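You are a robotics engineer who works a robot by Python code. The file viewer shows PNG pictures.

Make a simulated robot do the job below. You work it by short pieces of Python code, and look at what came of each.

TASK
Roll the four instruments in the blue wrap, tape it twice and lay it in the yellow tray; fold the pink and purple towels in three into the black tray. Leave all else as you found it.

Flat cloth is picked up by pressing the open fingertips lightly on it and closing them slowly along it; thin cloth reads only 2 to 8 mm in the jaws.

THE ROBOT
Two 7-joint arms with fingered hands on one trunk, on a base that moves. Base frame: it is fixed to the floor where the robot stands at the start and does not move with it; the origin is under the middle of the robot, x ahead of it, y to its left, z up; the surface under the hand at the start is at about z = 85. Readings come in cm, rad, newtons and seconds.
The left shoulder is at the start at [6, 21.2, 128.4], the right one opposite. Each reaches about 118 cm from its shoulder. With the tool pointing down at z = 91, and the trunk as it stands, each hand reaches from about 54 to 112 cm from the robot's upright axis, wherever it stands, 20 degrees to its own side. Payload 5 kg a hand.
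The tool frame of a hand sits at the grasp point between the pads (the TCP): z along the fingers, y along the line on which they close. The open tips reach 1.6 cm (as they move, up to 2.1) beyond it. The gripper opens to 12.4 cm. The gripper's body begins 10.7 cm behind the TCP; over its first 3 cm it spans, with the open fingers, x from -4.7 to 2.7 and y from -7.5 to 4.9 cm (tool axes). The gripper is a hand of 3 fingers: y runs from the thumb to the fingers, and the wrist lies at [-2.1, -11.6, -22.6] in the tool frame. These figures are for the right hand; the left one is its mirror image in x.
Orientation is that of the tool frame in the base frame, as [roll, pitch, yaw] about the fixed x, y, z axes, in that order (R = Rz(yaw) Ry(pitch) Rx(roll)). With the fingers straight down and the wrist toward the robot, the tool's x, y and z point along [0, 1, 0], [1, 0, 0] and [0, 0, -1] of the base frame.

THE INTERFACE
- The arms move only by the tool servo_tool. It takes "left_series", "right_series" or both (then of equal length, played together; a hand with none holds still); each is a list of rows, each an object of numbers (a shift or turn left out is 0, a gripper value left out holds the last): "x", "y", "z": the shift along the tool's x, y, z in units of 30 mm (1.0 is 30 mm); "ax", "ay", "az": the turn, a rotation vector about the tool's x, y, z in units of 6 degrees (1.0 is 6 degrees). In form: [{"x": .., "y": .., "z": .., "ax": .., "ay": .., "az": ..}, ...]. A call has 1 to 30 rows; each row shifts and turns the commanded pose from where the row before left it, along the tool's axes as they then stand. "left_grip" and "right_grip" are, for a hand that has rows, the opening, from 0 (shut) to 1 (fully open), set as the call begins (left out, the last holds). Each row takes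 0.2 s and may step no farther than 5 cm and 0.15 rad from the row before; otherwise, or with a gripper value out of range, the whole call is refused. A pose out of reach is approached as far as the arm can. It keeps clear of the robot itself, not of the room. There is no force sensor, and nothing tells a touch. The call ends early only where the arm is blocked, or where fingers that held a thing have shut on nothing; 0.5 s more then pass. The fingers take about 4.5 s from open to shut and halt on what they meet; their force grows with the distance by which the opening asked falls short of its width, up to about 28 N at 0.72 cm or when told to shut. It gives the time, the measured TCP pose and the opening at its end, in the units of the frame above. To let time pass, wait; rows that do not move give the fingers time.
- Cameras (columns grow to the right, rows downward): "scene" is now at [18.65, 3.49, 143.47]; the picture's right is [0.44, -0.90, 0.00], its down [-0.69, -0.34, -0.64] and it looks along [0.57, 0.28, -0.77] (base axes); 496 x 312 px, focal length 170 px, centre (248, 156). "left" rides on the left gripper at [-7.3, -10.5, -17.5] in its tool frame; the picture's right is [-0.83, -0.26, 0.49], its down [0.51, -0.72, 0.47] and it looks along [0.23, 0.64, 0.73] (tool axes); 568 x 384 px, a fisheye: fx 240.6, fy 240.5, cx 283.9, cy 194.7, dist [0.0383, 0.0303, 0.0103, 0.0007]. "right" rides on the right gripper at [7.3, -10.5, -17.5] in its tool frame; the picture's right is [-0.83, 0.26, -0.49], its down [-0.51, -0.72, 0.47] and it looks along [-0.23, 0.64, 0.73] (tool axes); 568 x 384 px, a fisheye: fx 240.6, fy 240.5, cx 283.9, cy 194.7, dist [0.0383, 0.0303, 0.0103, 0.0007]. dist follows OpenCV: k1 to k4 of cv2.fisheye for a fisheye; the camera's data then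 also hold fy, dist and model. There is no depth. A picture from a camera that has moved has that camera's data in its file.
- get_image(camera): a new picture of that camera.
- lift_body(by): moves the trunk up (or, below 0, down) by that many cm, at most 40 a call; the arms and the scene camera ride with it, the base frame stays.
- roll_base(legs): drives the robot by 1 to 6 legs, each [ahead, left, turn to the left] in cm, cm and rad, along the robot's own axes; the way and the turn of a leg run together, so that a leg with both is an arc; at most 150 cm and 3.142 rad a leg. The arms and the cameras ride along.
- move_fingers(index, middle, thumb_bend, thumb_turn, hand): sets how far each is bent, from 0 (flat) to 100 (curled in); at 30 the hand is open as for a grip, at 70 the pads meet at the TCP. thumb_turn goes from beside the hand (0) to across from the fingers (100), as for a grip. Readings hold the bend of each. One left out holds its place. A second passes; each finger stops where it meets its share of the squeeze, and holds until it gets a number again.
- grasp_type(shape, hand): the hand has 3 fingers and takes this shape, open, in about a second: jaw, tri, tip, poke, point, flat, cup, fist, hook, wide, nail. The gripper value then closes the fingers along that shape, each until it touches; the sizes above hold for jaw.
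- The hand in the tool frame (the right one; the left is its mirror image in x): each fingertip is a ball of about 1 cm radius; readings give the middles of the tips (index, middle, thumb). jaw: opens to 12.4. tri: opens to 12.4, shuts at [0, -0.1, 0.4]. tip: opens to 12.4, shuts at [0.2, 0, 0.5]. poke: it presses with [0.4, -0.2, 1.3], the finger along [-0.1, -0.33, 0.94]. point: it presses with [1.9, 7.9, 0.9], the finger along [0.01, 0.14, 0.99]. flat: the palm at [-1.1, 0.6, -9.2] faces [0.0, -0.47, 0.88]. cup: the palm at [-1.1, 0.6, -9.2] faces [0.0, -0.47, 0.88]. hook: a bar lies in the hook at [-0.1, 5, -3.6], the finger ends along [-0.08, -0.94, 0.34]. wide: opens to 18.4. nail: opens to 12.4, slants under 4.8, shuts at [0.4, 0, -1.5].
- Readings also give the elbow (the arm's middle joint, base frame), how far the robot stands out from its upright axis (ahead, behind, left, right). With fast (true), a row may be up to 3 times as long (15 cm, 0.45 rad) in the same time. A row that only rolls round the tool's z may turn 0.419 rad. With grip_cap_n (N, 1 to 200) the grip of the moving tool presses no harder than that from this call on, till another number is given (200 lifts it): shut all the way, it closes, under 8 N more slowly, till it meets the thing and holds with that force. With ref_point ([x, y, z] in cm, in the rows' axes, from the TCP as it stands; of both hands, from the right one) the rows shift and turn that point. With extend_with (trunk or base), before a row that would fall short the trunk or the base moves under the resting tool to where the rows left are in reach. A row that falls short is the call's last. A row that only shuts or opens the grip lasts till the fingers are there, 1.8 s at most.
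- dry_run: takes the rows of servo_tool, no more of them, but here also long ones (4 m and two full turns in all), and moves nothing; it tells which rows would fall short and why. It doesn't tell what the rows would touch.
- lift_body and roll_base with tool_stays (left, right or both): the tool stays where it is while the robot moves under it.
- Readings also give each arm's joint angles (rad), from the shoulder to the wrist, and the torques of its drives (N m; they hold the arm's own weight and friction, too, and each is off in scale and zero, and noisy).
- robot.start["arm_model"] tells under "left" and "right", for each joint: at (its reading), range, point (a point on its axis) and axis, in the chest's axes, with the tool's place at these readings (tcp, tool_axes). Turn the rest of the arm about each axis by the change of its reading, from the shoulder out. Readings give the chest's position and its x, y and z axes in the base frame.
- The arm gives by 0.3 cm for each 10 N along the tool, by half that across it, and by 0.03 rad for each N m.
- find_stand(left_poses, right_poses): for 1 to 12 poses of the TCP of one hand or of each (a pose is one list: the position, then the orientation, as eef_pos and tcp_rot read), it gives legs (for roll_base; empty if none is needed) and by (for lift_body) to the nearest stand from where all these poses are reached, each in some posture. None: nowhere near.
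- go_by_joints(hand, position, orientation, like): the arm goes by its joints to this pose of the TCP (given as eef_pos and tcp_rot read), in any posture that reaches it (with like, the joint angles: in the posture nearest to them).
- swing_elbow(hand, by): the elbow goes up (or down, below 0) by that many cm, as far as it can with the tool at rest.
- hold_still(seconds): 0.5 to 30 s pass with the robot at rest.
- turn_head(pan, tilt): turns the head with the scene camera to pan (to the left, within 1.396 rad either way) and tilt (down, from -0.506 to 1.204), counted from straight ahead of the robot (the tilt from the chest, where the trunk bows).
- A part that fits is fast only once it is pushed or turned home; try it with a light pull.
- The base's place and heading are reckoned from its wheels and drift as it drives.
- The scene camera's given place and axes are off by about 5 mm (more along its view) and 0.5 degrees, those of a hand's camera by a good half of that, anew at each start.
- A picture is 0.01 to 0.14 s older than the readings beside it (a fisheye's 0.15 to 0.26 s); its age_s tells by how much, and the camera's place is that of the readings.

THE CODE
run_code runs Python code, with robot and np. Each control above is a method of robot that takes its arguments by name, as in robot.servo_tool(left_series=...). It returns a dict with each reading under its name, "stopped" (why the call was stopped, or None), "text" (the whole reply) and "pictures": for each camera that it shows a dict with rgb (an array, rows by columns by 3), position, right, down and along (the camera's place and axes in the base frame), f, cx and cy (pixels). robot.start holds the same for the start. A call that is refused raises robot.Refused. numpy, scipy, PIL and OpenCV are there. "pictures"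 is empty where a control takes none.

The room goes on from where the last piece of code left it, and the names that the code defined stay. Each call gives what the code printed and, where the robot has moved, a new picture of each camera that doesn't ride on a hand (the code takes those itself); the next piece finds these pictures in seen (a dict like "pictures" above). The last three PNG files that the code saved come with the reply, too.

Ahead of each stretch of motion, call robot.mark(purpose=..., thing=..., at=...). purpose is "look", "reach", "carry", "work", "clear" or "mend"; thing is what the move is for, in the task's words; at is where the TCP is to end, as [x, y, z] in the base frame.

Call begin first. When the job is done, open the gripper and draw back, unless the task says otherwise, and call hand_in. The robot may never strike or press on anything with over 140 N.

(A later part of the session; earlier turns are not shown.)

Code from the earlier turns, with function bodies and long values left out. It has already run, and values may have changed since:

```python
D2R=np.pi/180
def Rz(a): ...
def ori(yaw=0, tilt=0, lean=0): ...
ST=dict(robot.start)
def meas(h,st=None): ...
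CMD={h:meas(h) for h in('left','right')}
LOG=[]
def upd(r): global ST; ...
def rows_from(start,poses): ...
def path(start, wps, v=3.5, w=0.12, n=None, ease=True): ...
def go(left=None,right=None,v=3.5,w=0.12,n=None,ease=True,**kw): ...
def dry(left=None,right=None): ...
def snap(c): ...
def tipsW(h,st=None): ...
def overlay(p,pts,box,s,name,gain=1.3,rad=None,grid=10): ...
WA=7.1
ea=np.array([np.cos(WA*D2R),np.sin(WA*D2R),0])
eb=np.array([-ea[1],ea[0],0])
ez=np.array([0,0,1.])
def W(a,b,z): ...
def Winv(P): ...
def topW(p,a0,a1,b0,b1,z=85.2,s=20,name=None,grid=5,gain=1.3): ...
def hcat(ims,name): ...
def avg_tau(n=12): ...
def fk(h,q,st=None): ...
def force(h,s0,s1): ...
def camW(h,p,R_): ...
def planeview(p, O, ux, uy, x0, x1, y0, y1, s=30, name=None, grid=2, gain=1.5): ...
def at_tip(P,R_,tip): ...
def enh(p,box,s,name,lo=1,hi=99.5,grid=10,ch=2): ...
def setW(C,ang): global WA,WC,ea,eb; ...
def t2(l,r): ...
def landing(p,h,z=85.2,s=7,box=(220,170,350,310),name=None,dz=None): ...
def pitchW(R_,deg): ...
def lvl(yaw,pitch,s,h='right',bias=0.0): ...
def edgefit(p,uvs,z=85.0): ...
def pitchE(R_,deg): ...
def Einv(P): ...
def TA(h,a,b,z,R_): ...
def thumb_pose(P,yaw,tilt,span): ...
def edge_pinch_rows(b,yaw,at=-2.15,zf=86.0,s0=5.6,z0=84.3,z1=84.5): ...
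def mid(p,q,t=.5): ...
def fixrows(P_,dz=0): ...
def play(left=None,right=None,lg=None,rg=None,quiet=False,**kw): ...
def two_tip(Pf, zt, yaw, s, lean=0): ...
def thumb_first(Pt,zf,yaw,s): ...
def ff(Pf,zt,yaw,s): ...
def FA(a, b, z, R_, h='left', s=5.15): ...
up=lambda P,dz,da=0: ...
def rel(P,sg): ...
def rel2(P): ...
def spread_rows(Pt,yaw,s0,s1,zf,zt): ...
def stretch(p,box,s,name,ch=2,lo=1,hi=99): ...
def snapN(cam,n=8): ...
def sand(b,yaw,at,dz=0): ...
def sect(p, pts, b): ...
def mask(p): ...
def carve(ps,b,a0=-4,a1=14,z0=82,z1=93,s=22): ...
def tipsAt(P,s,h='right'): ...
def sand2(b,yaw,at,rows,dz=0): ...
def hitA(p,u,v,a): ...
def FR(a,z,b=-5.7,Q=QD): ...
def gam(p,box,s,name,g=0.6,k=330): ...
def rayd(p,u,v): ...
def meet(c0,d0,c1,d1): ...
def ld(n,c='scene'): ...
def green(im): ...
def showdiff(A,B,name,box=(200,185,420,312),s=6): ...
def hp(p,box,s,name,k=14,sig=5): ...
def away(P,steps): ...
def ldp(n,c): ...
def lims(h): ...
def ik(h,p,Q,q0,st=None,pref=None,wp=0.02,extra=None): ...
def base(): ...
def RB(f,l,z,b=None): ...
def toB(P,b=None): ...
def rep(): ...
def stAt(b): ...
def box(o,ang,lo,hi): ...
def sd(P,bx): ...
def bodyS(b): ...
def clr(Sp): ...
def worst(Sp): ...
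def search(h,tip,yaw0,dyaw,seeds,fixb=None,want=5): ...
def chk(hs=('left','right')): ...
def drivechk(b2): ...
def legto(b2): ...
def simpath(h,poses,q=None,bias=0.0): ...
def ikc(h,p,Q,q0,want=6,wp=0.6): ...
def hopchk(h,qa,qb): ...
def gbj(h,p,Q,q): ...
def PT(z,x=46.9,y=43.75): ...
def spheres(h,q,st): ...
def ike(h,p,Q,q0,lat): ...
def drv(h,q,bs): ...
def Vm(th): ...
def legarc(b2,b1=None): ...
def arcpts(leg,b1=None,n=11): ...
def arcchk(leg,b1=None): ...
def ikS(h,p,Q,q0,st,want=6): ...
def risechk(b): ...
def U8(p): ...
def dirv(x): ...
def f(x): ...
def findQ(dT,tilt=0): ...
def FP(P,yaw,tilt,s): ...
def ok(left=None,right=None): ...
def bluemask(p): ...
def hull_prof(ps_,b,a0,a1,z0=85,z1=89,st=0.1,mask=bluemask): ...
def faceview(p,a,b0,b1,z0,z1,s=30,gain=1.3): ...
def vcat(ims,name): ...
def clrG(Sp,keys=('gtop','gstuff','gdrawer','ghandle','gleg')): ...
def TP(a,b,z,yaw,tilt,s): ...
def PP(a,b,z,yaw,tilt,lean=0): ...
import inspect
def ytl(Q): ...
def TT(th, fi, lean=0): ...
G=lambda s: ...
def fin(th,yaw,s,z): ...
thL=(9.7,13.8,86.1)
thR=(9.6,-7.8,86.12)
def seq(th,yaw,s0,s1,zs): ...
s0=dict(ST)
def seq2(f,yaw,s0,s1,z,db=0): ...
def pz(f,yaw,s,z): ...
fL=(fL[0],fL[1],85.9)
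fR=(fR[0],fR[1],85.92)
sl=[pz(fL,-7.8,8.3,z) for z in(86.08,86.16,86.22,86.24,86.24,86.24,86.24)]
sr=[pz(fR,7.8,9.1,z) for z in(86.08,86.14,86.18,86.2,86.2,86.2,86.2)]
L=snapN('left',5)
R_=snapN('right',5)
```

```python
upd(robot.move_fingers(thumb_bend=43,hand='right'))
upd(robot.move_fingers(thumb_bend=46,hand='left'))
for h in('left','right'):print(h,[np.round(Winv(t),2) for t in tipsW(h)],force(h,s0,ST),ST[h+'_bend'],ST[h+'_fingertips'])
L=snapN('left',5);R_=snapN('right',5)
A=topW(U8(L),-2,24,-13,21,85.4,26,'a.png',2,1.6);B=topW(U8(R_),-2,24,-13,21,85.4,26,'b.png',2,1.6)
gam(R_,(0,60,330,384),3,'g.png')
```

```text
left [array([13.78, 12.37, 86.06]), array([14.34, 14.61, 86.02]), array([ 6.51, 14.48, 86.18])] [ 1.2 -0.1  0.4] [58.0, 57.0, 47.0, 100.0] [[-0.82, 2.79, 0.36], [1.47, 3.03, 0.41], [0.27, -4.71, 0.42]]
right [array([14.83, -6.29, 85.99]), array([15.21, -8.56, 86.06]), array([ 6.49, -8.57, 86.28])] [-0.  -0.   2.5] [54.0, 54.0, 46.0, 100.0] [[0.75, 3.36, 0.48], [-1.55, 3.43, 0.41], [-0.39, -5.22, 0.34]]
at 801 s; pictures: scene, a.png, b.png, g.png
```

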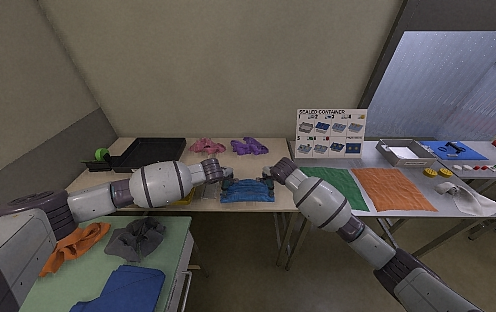

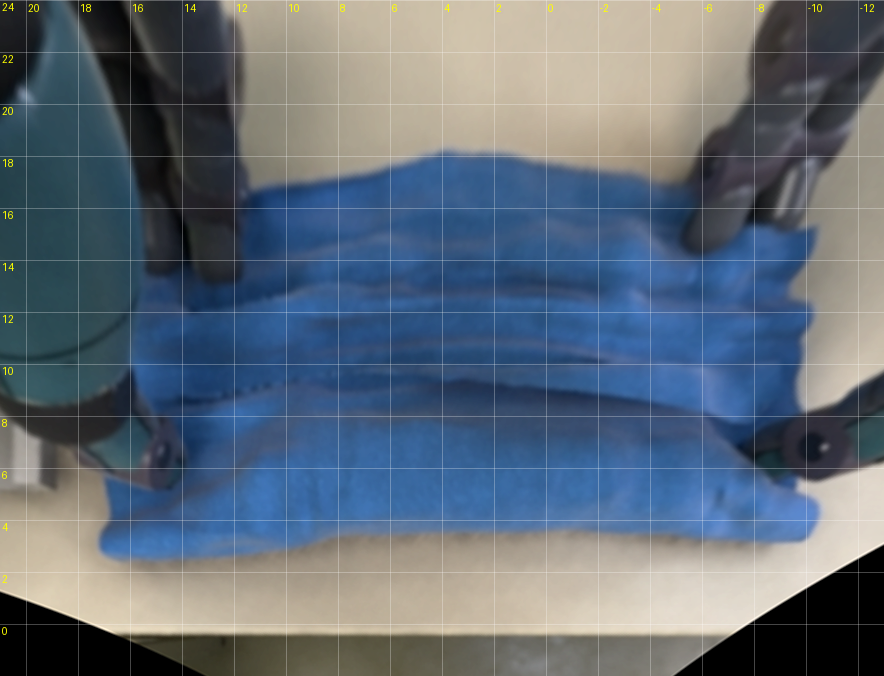

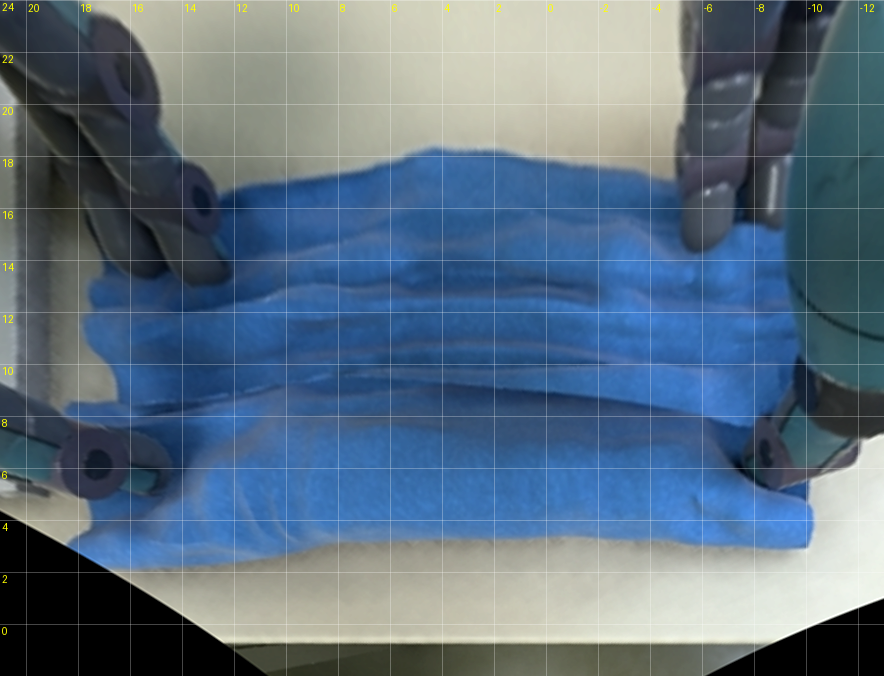

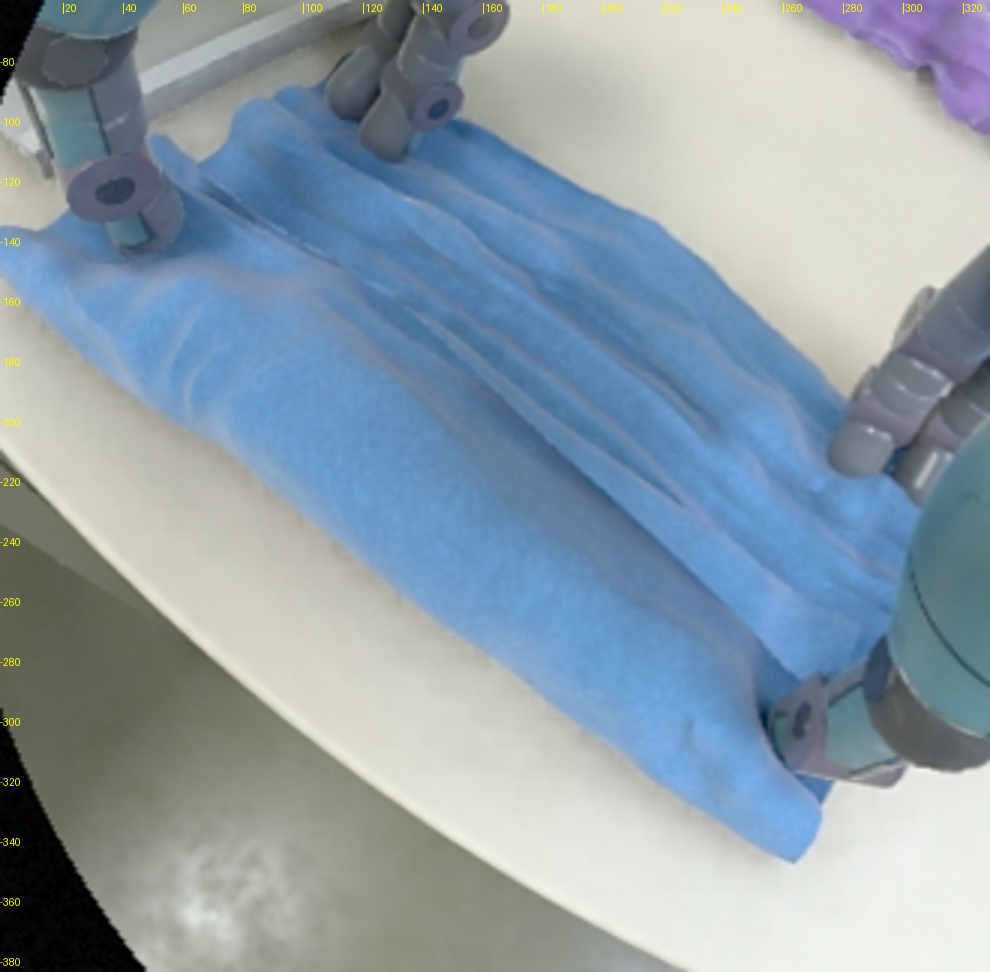

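```python
def fl(h,a,b,z,yaw,tilt):
    y={'left':2.9,'right':3.4}[h]
    return at_tip(W(a,b,z),ori(WA+yaw,tilt),[0,y,0.45])
for h in('left','right'):
    p,Q=CMD[h];print(h,np.round(Winv(p+Q@np.array([0,{'left':2.9,'right':3.4}[h],0.45])),2),ytl(Q))
sl=path(CMD['left'],[fl('left',14.3,13.2,85.87,-7.8,-11)],n=3,ease=False);sr=path(CMD['right'],[fl('right',15.2,-7.1,85.87,7.8,-11)],n=3,ease=False)
sl+=path(sl[-1],[fl('left',26.3,10.2,85.87,-7.8,-11)],n=14);sr+=path(sr[-1],[fl('right',26.5,-10.3,85.87,7.8,-11)],n=14)
if ok(sl,sr):
    robot.mark(purpose='work',thing='blue wrap',at=[float(x) for x in sr[-1][0]])
    play(sl,sr,quiet=True)
for h in('left','right'):print(h,[np.round(Winv(t),2) for t in tipsW(h)],force(h,s0,ST),ST[h+'_bend'])
L=snapN('left',5);R_=snapN('right',5)
A=topW(U8(L),8,34,-16,18,85.4,26,'a.png',2,1.6);B=topW(U8(R_),8,34,-16,18,85.4,26,'b.png',2,1.6)
gam(R_,(0,60,330,384),3,'g.png')
```

```text
left [14.01 13.21 85.99] (np.float64(-7.8), np.float64(-1.7), np.float64(0.0))
right [15.   -7.06 85.99] (np.float64(7.8), np.float64(-1.1), np.float64(0.0))
left [array([25.91,  9.37, 85.96]), array([26.62, 11.54, 85.94]), array([18.92, 11.39, 87.35])] [ 0.5  1.3 -3. ] [60.0, 57.0, 47.0, 100.0]
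right [array([26.02, -9.54, 85.9 ]), array([ 26.72, -11.78,  85.95]), array([ 18.15, -11.79,  87.61])] [ 0.1  0.6 -3.1] [56.0, 54.0, 46.0, 100.0]
at 805 s; pictures: scene, a.png, b.png, g.png
```

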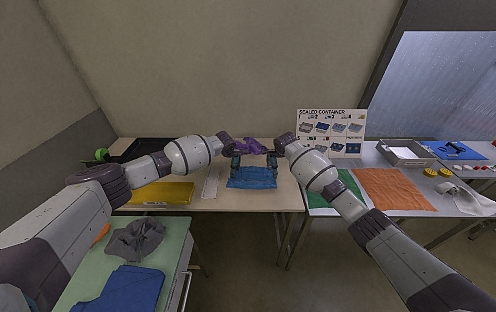

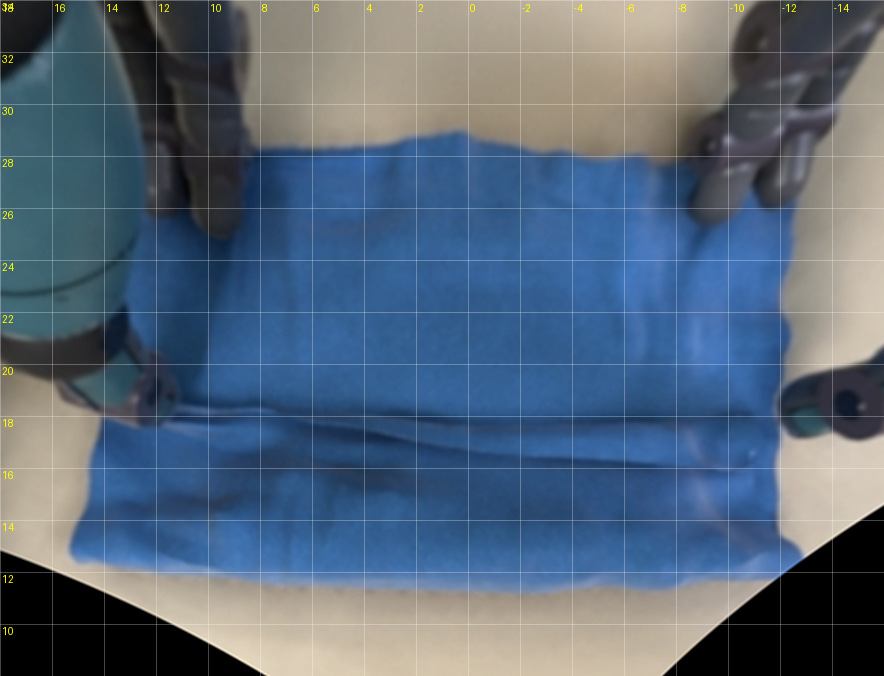

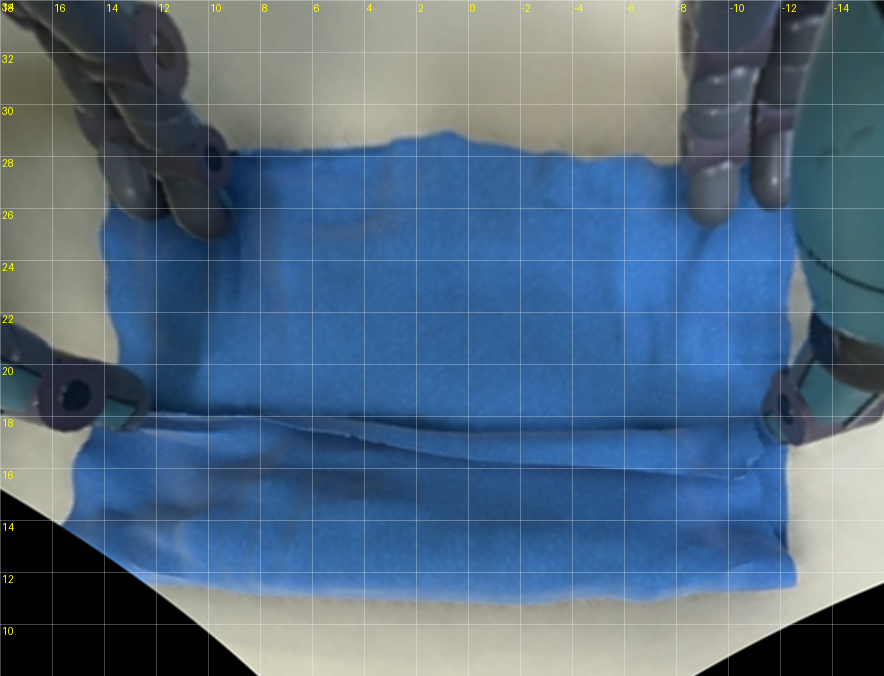

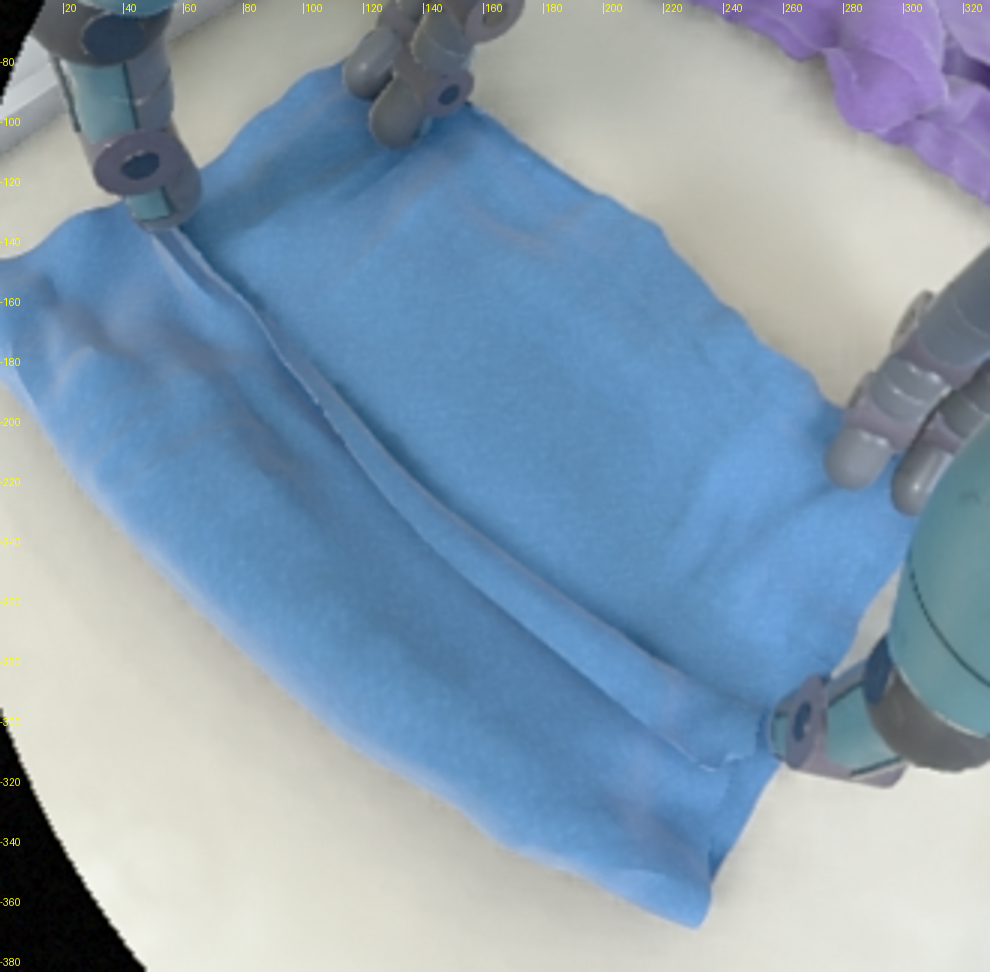

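```python
sp=13.6
th=np.array([17.6,5.4,86.0]);fi=np.array(fin(th,-70,sp,85.82))
Pt=TT(th,fi);print(np.round(Winv(Pt[0]),2),ytl(Pt[1]),fi)
cen=W(19.8,0.8,85)
def rotP(P,c,deg,shift=(0,0)):
    M=Rz(deg);return (c+M@(P[0]-c)+ea*shift[0]+eb*shift[1],M@P[1])
wl=[up(CMD['left'],2.5),(W(20,22,97),ori(WA-8,0)),(W(14,31,101),ori(WA-8,0))]
wr=[up(CMD['right'],2.5),(W(21,-6,92),ori(WA-20,-3)),up(Pt,4)]
sl=path(CMD['left'],wl,n=11);sr=path(CMD['right'],wr,n=17)
print(ok(sl,sr))
rot=[rotP(Pt,cen,d) for d in np.linspace(0,180,13)]
q=np.array(ST['right_joint angles'])
for P in sr[3::4]+rot:
    q,e,a,pts=ik('right',P[0],P[1],q);print(np.round(q,2),round(e,2),round(a,3),worst(spheres('right',q,ST)[0]))
print(robot.dry_run(right_series=rows_from(CMD['right'],[sr[5],sr[10],sr[-1]]+rot),left_series=rows_from(CMD['left'],[sl[5],sl[-1]]+[sl[-1]]*14))['text'][:600])
```

```text
[19.93 -0.99 86.36] (np.float64(-70.0), np.float64(-0.3), np.float64(0.0)) [22.25147395 -7.37981964 85.82      ]
True
[ 0.86  0.37 -0.7   1.46  0.39 -1.44  0.69] 0.0 0.0 (3.2, 'top', 12)
[ 0.82  0.28 -0.72  1.52  0.11 -1.62  1.06] 0.0 0.0 (4.0, 'top', 12)
[ 0.83  0.15 -0.72  1.44 -0.07 -1.82  1.36] 0.0 0.0 (3.7, 'top', 12)
[ 0.82 -0.03 -0.6   1.27 -0.3  -1.95  1.57] 0.0 0.0 (2.6, 'top', 12)
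[ 0.8  -0.04 -0.6   1.19 -0.32 -1.89  1.64] 0.0 0.0 (-1.6, 'top', 12)
[ 0.78  0.03 -0.65  1.29 -0.25 -1.78  1.45] 0.0 0.0 (-1.6, 'top', 12)
[ 0.76  0.1  -0.69  1.36 -0.16 -1.65  1.27] 0.0 0.0 (-1.6, 'top', 12)
[ 0.76  0.16 -0.71  1.42 -0.04 -1.52  1.08] 0.0 0.0 (-1.6, 'top', 12)
[ 0.77  0.22 -0.74  1.45  0.1  -1.38  0.87] 0.0 0.0 (-1.6, 'top', 12)
[ 0.78  0.28 -0.76  1.45  0.26 -1.25  0.64] 0.0 0.0 (-1.6, 'top', 12)
[ 0.81  0.32 -0.78  1.43  0.46 -1.15  0.37] 0.0 0.0 (-1.6, 'top', 12)
[ 0.85  0.34 -0.8   1.38  0.68 -1.08  0.06] 0.0 0.0 (-1.6, 'top', 12)
[ 0.88  0.34 -0.81  1.31  0.91 -1.07 -0.28] 0.0 0.0 (-1.6, 'top', 12)
[ 0.92  0.32 -0.81  1.22  1.1  -1.12 -0.62] 0.0 0.0 (-1.6, 'top', 12)
[ 0.97  0.29 -0.81  1.11  1.24 -1.23 -0.94] 0.0 0.0 (-1.6, 'top', 12)
[ 1.02  0.24 -0.82  0.99  1.33 -1.35 -1.23] 0.0 0.0 (-1.6, 'top', 12)
[ 1.08  0.19 -0.84  0.85  1.39 -1.49 -1.5 ] 0.0 0.0 (-1.6, 'top', 12)
every row is in reach
left fingertips at the last pose, as now bent (base frame): [[63.6, 25.6, 100.3], [64.1, 27.9, 100.4], [56.4, 26.8, 100.4]]
right fingertips at the last pose, as now bent (base frame): [[68.4, 1.5, 85.7], [70.3, 2.9, 85.8], [73.3, -5.3, 86.0]]
at 805 s; pictures: scene
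```

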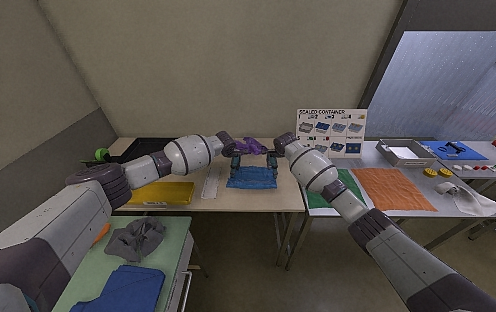

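```python
robot.mark(purpose='reach',thing='blue wrap',at=[float(x) for x in Pt[0]])
sr=path(CMD['right'],wr[:2]+[up(Pt,2.5)],n=19)
if ok(sl,sr): play(sl,sr,G(7.5),G(sp),quiet=True)
for h in('left','right'):print(h,[np.round(Winv(t),2) for t in tipsW(h)],ST[h+'_bend'],ST[h+'_gripper_width'])
R_=snapN('right',5);S=snapN('scene',5);L=snapN('left',5)
landing(U8(R_),'right',85.3,3,(120,60,440,384),'g.png')
B=topW(U8(R_),8,34,-16,18,85.4,26,'b.png',2,1.6);A=topW(U8(L),8,34,-16,18,85.4,26,'a.png',2,1.6)
```

```text
left [array([ 17.58,  29.64, 100.4 ]), array([ 17.77,  31.9 , 100.36]), array([  9.99,  31.5 , 100.43])] [52.0, 52.0, 53.0, 100.0] 5.47
right [array([22.92, -7.15, 88.34]), array([20.64, -7.78, 88.22]), array([17.62,  5.52, 88.58])] [32.0, 33.0, 33.0, 97.0] 11.64
at 809 s; pictures: scene, g.png, b.png, a.png
```

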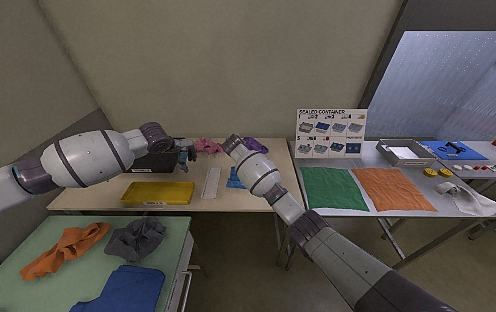

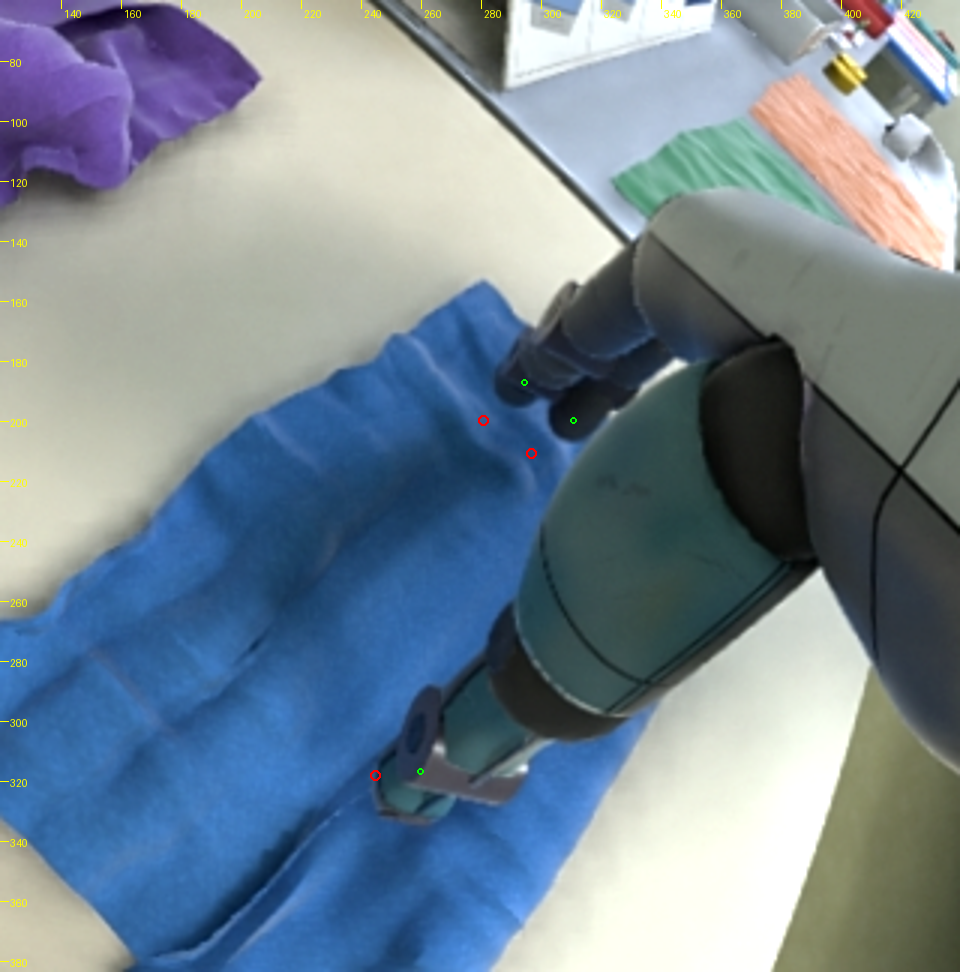

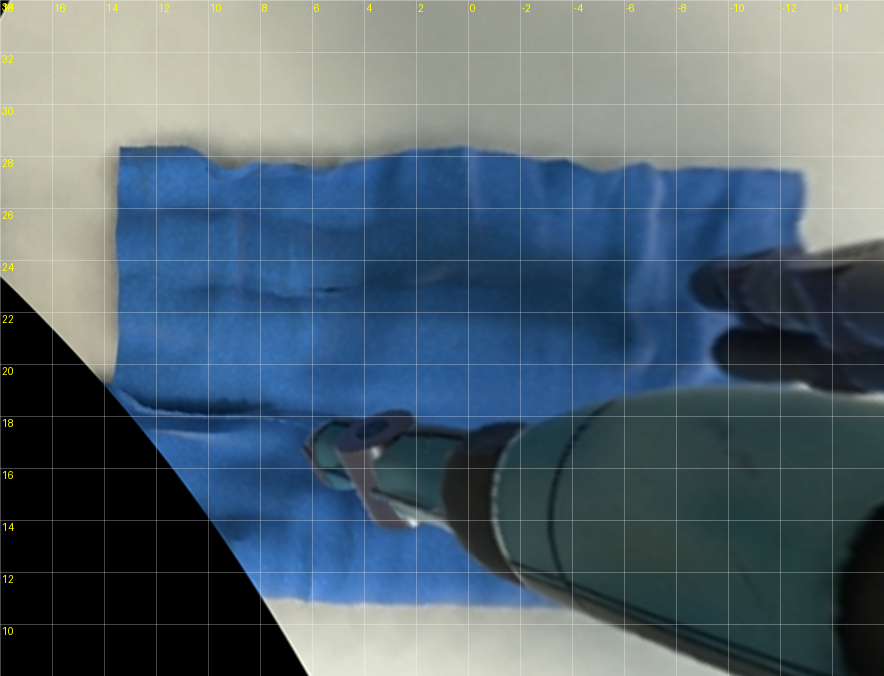

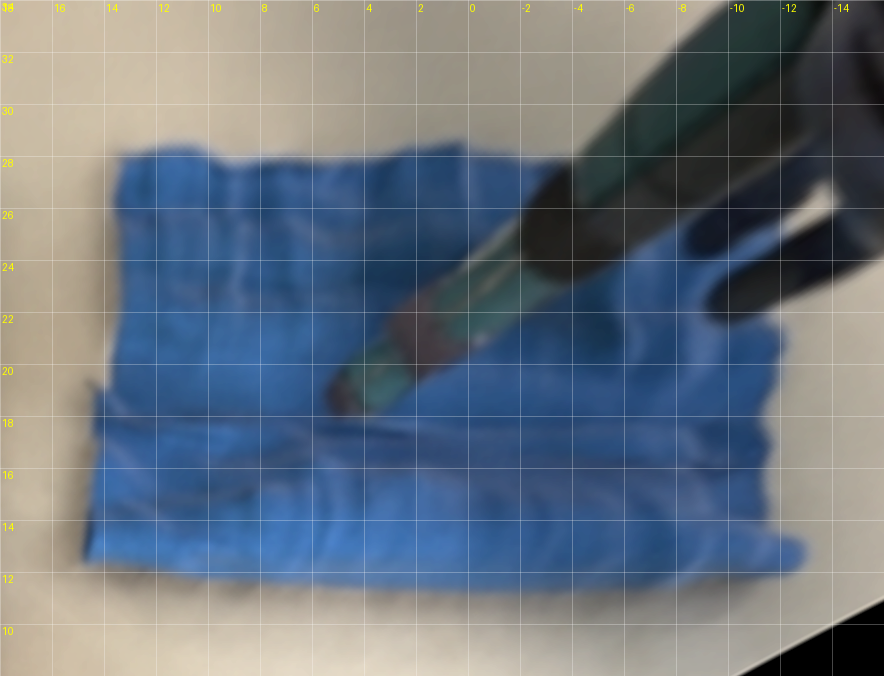

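```python
Pt2=(Pt[0]-0.35*ea+np.array([0,0,0.0]),Pt[1])
sr=path(CMD['right'],[Pt2],n=4)
N=30;vel=np.minimum(1,np.minimum(np.arange(N)+1.0,N-np.arange(N)*1.0)/2.5);ang=180*np.cumsum(vel)/vel.sum()
rot=[rotP(Pt2,cen,d) for d in ang]
s0=dict(ST)
if ok(None,sr+rot[:15]):
    robot.mark(purpose='work',thing='blue wrap',at=[float(x) for x in rot[-1][0]])
    play(None,sr+rot[:15],quiet=True)
print([np.round(Winv(t),2) for t in tipsW('right')],ST['right_bend'])
R_=snapN('right',5);S=snapN('scene',5);L=snapN('left',5)
B=topW(U8(R_),2,38,-17,19,85.4,22,'b.png',2,1.6);A=topW(U8(L),2,38,-17,19,85.4,22,'a.png',2,1.6)
```

```text
[array([27.83,  3.55, 86.02]), array([28.54,  1.28, 85.93]), array([15.14, -1.88, 86.08])] [32.0, 32.0, 32.0, 98.0]
at 814 s; pictures: scene, b.png, a.png
```

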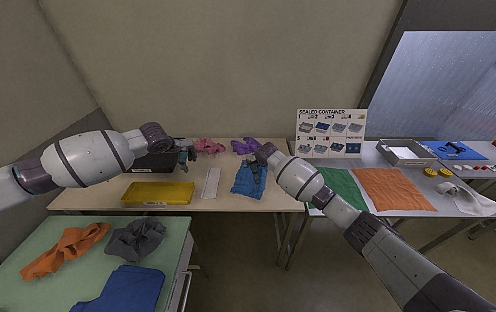

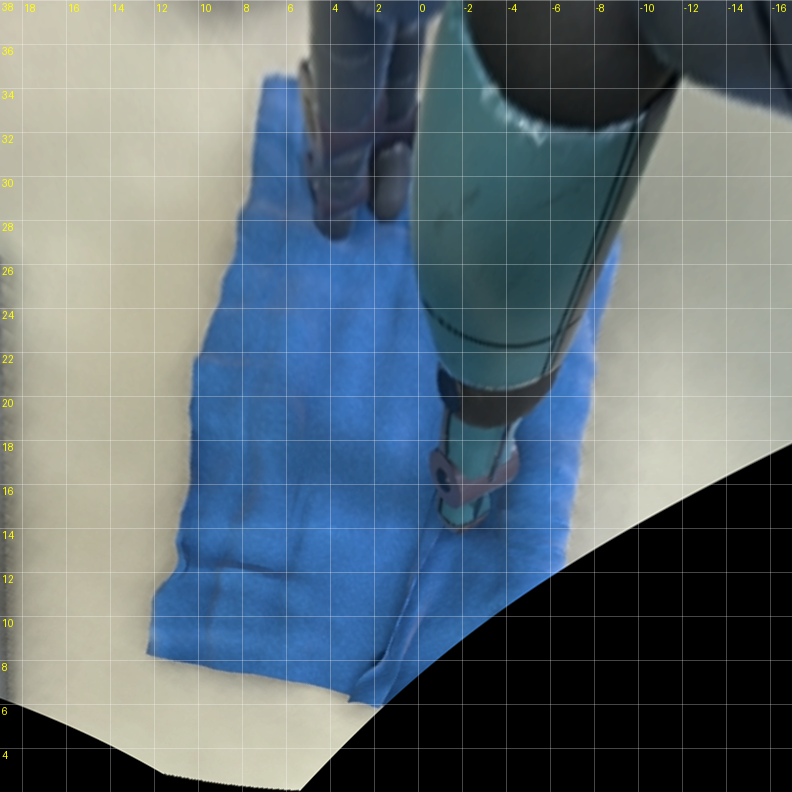

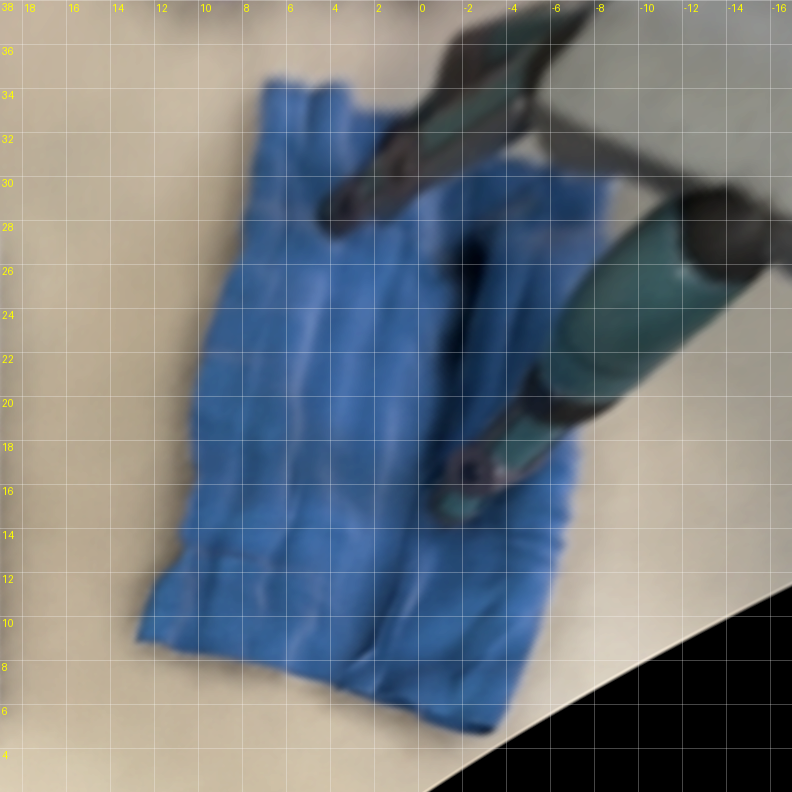

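```python
N=17;vel=np.minimum(1,np.minimum(np.arange(N)+1.0,N-np.arange(N)*1.0)/2.2);ang=90+101*np.cumsum(vel)/vel.sum()
rot=[rotP(Pt2,cen,d) for d in ang]
if ok(None,rot): play(None,rot,quiet=True)
print([np.round(Winv(t),2) for t in tipsW('right')],ST['right_bend'])
R_=snapN('right',5);S=snapN('scene',5);L=snapN('left',5)
B=topW(U8(R_),2,38,-17,19,85.4,22,'b.png',2,1.6);A=topW(U8(L),2,38,-17,19,85.4,22,'a.png',2,1.6);topW(U8(S),2,38,-17,19,85.4,22,'g.png',2,1.6)
```

```text
[array([15.41,  8.09, 86.01]), array([17.5 ,  9.22, 85.93]), array([23.14, -3.35, 86.  ])] [32.0, 32.0, 33.0, 98.0]
at 818 s; pictures: scene, b.png, a.png, g.png
```

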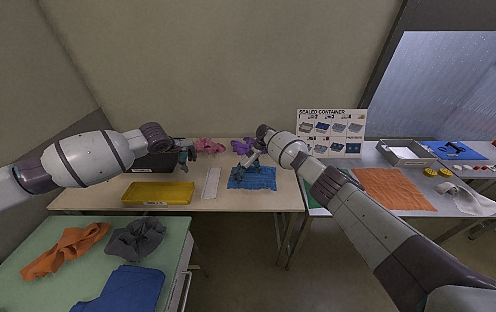

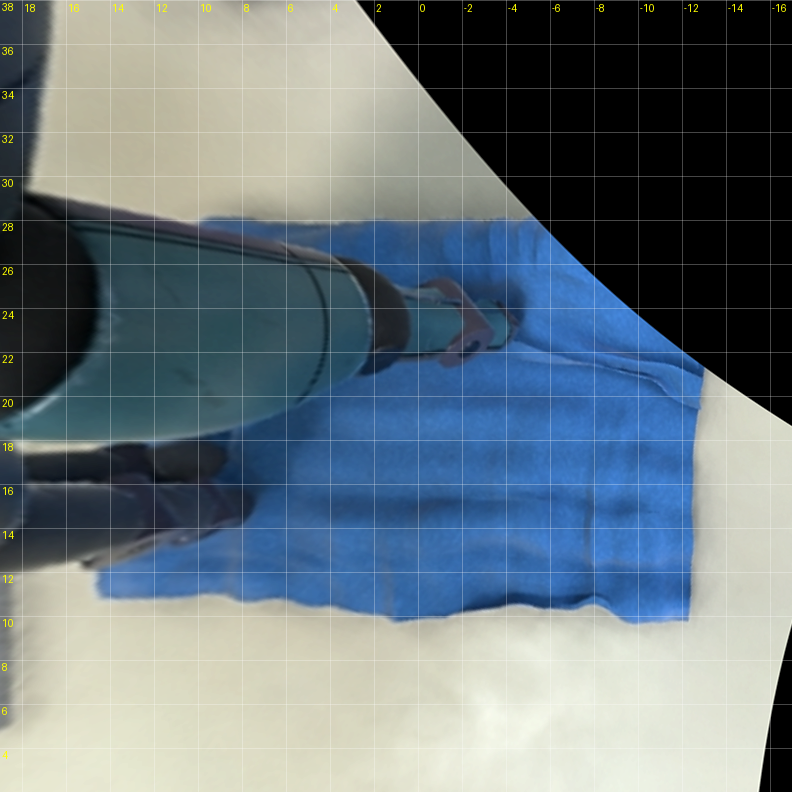

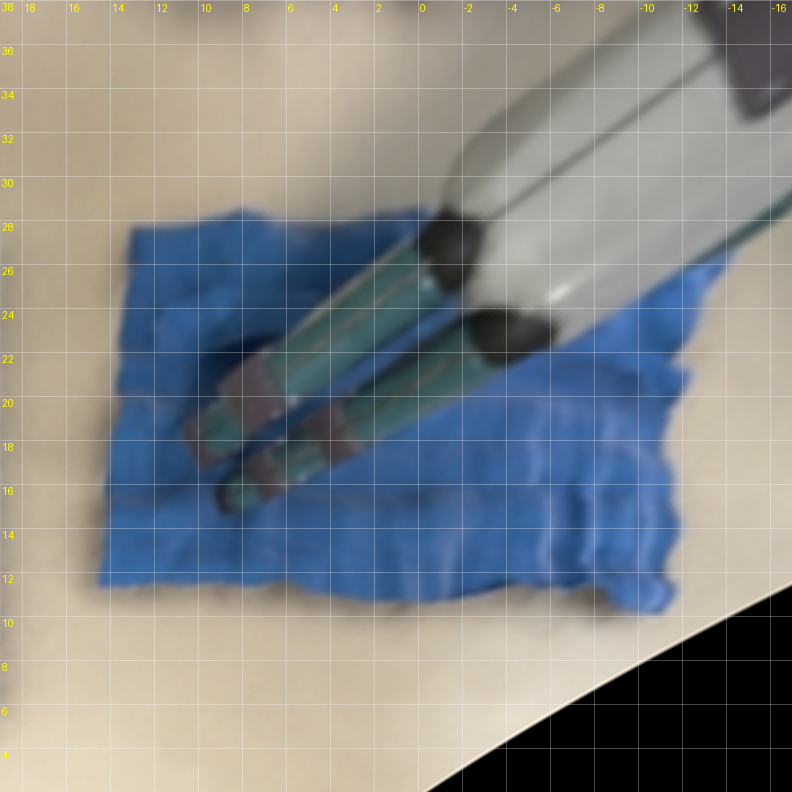

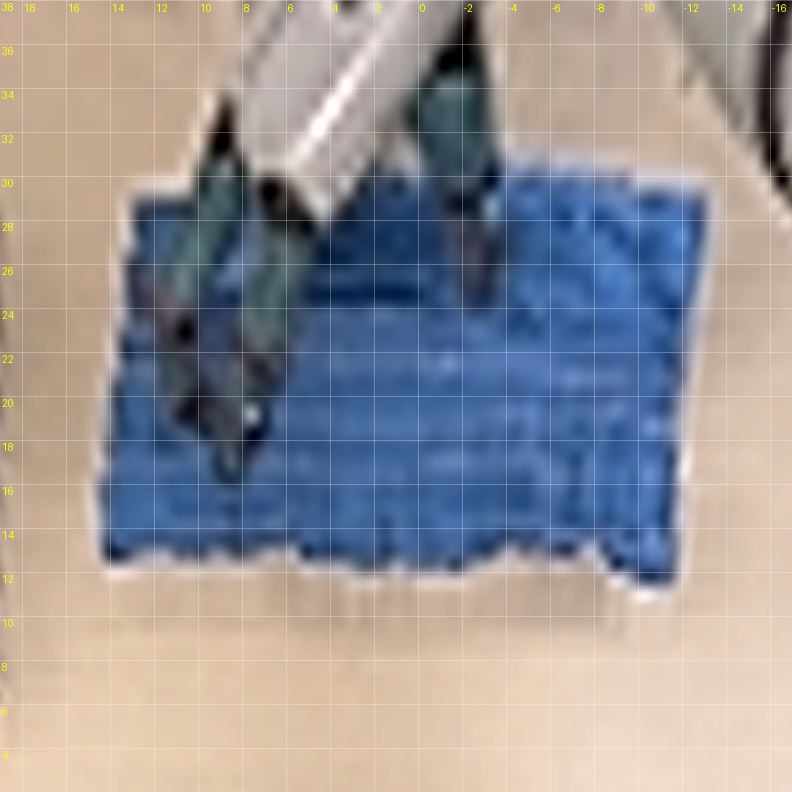

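```python
thL=(12.6,12.4,86.0);thR=(11.6,-10.0,86.0);sp=5.8
PL=TT(thL,fin(thL,-7.8,sp,85.85));PR=TT(thR,fin(thR,7.8,sp,85.85))
p0=CMD['right']
wr=[up(p0,3.0),(W(18,-2,92),ori(WA+80,0)),(W(15.5,-8,91),ori(WA+30,0)),up(PR,2.0)]
sr=path(CMD['right'],wr,n=22)
sl=[CMD['left']]*7+path(CMD['left'],[(W(14.5,18,94),ori(WA-7.8,0)),up(PL,2.0)],n=15)
if ok(sl,sr):
    robot.mark(purpose='reach',thing='blue wrap',at=[float(x) for x in PR[0]])
    play(sl,sr,G(sp),G(sp),quiet=True)
for h in('left','right'):print(h,[np.round(Winv(t),2) for t in tipsW(h)],ST[h+'_bend'],ST[h+'_gripper_width'])
chk()
R_=snapN('right',5);L=snapN('left',5)
B=topW(U8(R_),6,32,-16,18,85.4,26,'b.png',2,1.6);A=topW(U8(L),6,32,-16,18,85.4,26,'a.png',2,1.6)
gam(R_,(0,40,330,384),3,'g.png')
```

```text
left [array([18.2 , 10.75, 87.76]), array([18.43, 13.01, 87.79]), array([12.67, 12.33, 87.93])] [58.0, 58.0, 58.0, 100.0] 3.67
right [array([17.02, -8.29, 87.83]), array([ 17.41, -10.6 ,  87.77]), array([11.52, -9.97, 88.03])] [58.0, 58.0, 58.0, 100.0] 3.61
left clear (0.3, 'top', 12) elbow [ 23.  41. 118.] q [1.147, 0.668, -1.407, 1.693, 0.578, -1.065, 1.049]
right clear (0.3, 'top', 12) elbow [ 28. -52. 105.] q [0.73, 0.583, -0.82, 1.742, 0.435, -1.239, 0.693]
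at 822 s; pictures: scene, b.png, a.png, g.png
```

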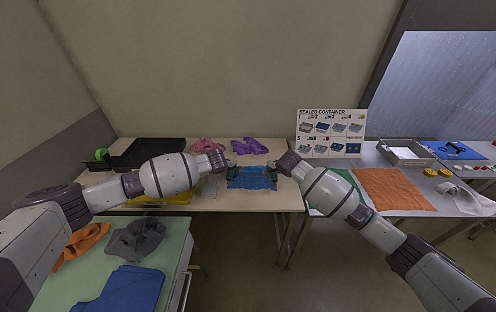

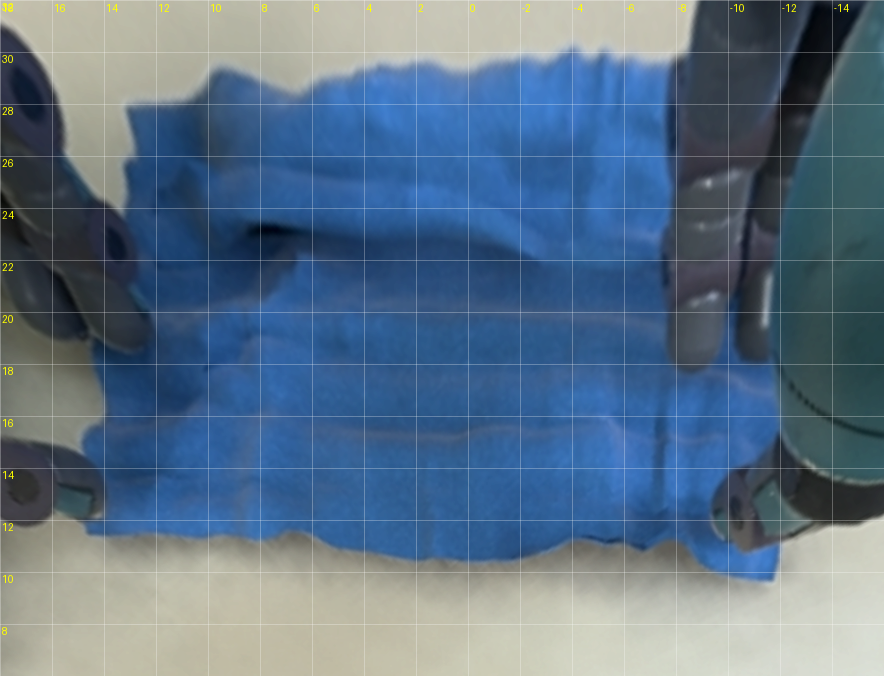

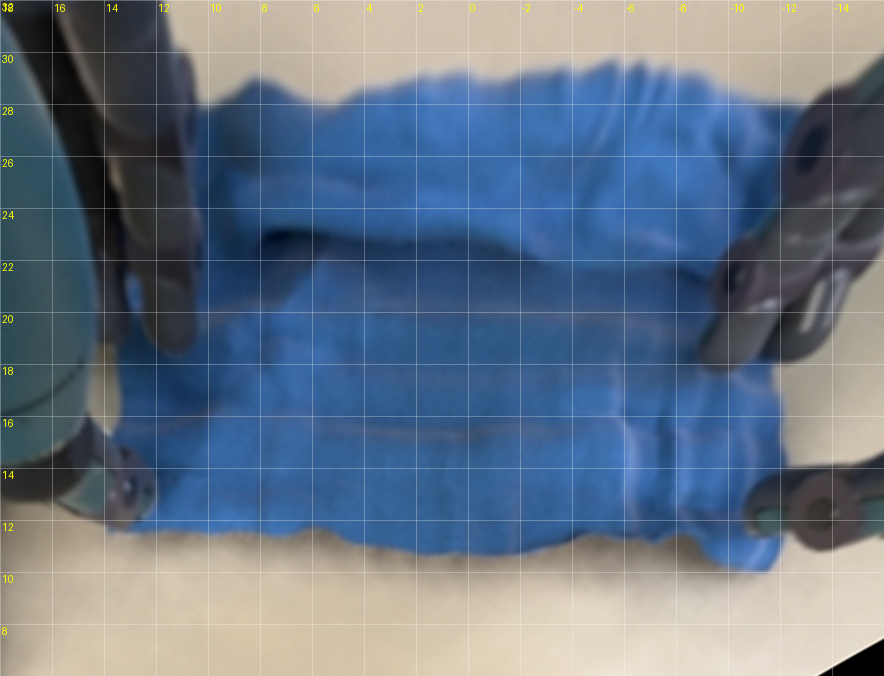

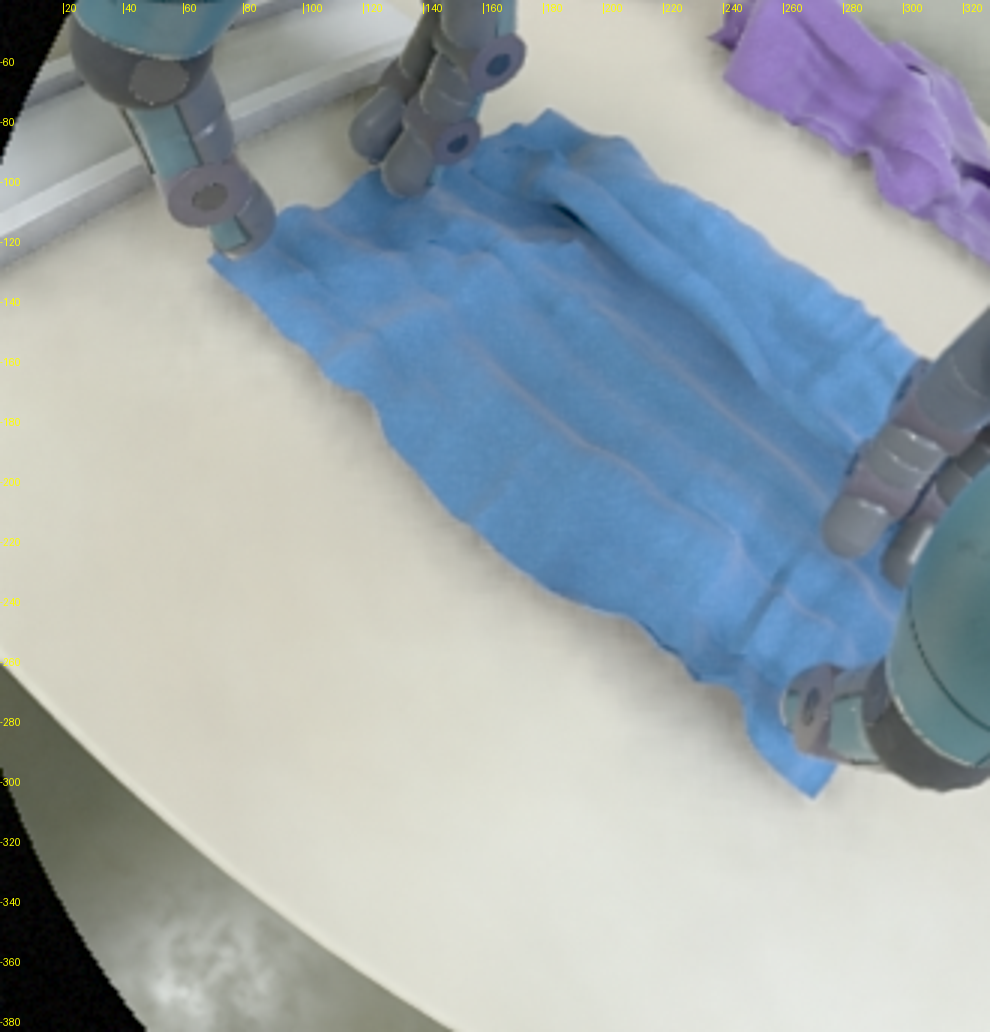

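```python
sh=lambda P,da=0,db=0,dz=0:(P[0]+da*ea+db*eb+dz*ez,P[1])
PL1=sh(PL,0.3,-0.6,0.03);PR1=sh(PR,0,0.1,0.03)
sl=path(CMD['left'],[PL1],n=4);sr=path(CMD['right'],[PR1],n=4)
sl+=path(PL1,[sh(PL1,-16.4,0.3)],n=18);sr+=path(PR1,[sh(PR1,-15.6,0.1)],n=18)
if ok(sl,sr):
    robot.mark(purpose='work',thing='blue wrap',at=[float(x) for x in sr[-1][0]])
    play(sl,sr,quiet=True)
for h in('left','right'):print(h,[np.round(Winv(t),2) for t in tipsW(h)],ST[h+'_bend'],ST[h+'_gripper_width'])
chk()
R_=snapN('right',5);L=snapN('left',5)
B=topW(U8(R_),-6,18,-16,18,85.4,26,'b.png',2,1.6)
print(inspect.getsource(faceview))
vcat([faceview(U8(R_),-1.1,-16,18,77,88,26),faceview(U8(L),-1.1,-16,18,77,88,26)]).save('a.png')
gam(R_,(0,40,330,384),3,'g.png')
```

```text
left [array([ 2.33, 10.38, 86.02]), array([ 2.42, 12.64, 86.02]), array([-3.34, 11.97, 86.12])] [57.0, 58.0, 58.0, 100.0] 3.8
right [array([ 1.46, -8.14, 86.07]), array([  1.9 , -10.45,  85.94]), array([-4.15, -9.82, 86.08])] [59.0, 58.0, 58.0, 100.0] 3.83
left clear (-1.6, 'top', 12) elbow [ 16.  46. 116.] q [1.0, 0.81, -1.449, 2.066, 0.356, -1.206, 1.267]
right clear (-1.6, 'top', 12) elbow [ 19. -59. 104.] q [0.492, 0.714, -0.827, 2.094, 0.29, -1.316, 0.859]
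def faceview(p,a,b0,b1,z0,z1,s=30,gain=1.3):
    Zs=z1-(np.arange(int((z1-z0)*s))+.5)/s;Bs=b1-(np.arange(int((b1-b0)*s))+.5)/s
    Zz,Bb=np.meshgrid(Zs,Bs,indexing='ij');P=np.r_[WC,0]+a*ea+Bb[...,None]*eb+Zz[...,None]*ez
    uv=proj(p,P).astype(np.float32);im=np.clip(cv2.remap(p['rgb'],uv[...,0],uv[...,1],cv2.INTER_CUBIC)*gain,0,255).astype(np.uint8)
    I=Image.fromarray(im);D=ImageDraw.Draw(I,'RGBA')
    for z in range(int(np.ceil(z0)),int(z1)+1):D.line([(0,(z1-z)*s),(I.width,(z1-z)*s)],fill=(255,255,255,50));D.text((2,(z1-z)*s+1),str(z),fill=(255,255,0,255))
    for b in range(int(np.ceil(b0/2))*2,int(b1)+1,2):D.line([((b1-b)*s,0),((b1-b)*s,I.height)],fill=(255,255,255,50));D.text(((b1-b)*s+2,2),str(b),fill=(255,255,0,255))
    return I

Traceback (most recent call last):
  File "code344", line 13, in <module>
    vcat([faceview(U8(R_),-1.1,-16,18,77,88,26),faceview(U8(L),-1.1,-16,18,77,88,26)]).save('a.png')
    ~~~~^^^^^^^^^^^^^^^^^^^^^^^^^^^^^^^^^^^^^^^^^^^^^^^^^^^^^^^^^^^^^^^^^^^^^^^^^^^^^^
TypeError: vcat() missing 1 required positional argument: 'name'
at 828 s; pictures: scene, b.png
```

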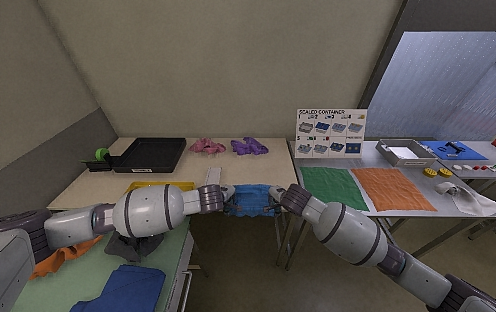

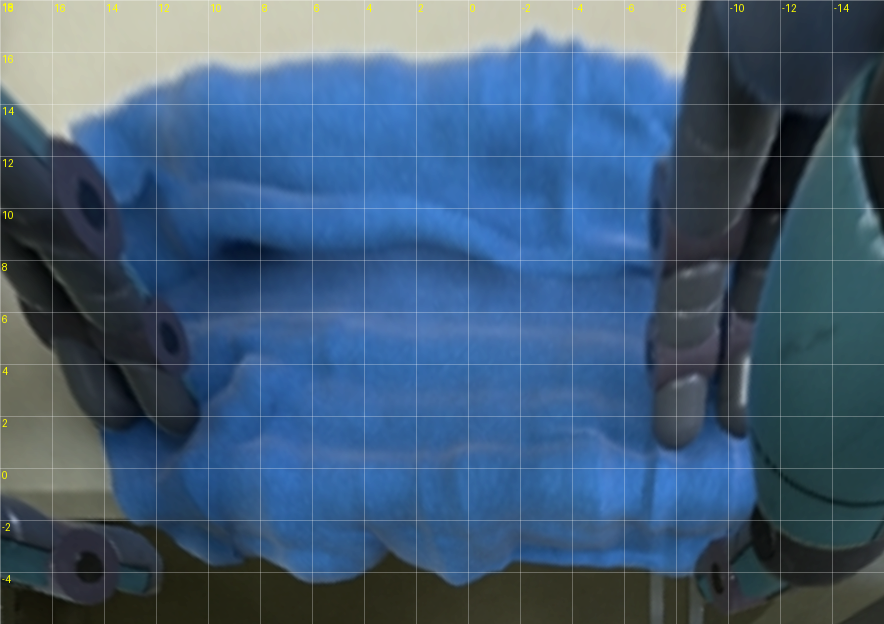

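```python
vcat([faceview(U8(R_),-1.5,-16,18,77,88,26),faceview(U8(L),-1.5,-16,18,77,88,26)],'a.png')
gam(R_,(0,40,400,384),3,'g.png');gam(L,(200,40,568,384),3,'b.png')
```

```text
at 828 s; pictures: a.png, g.png, b.png
```

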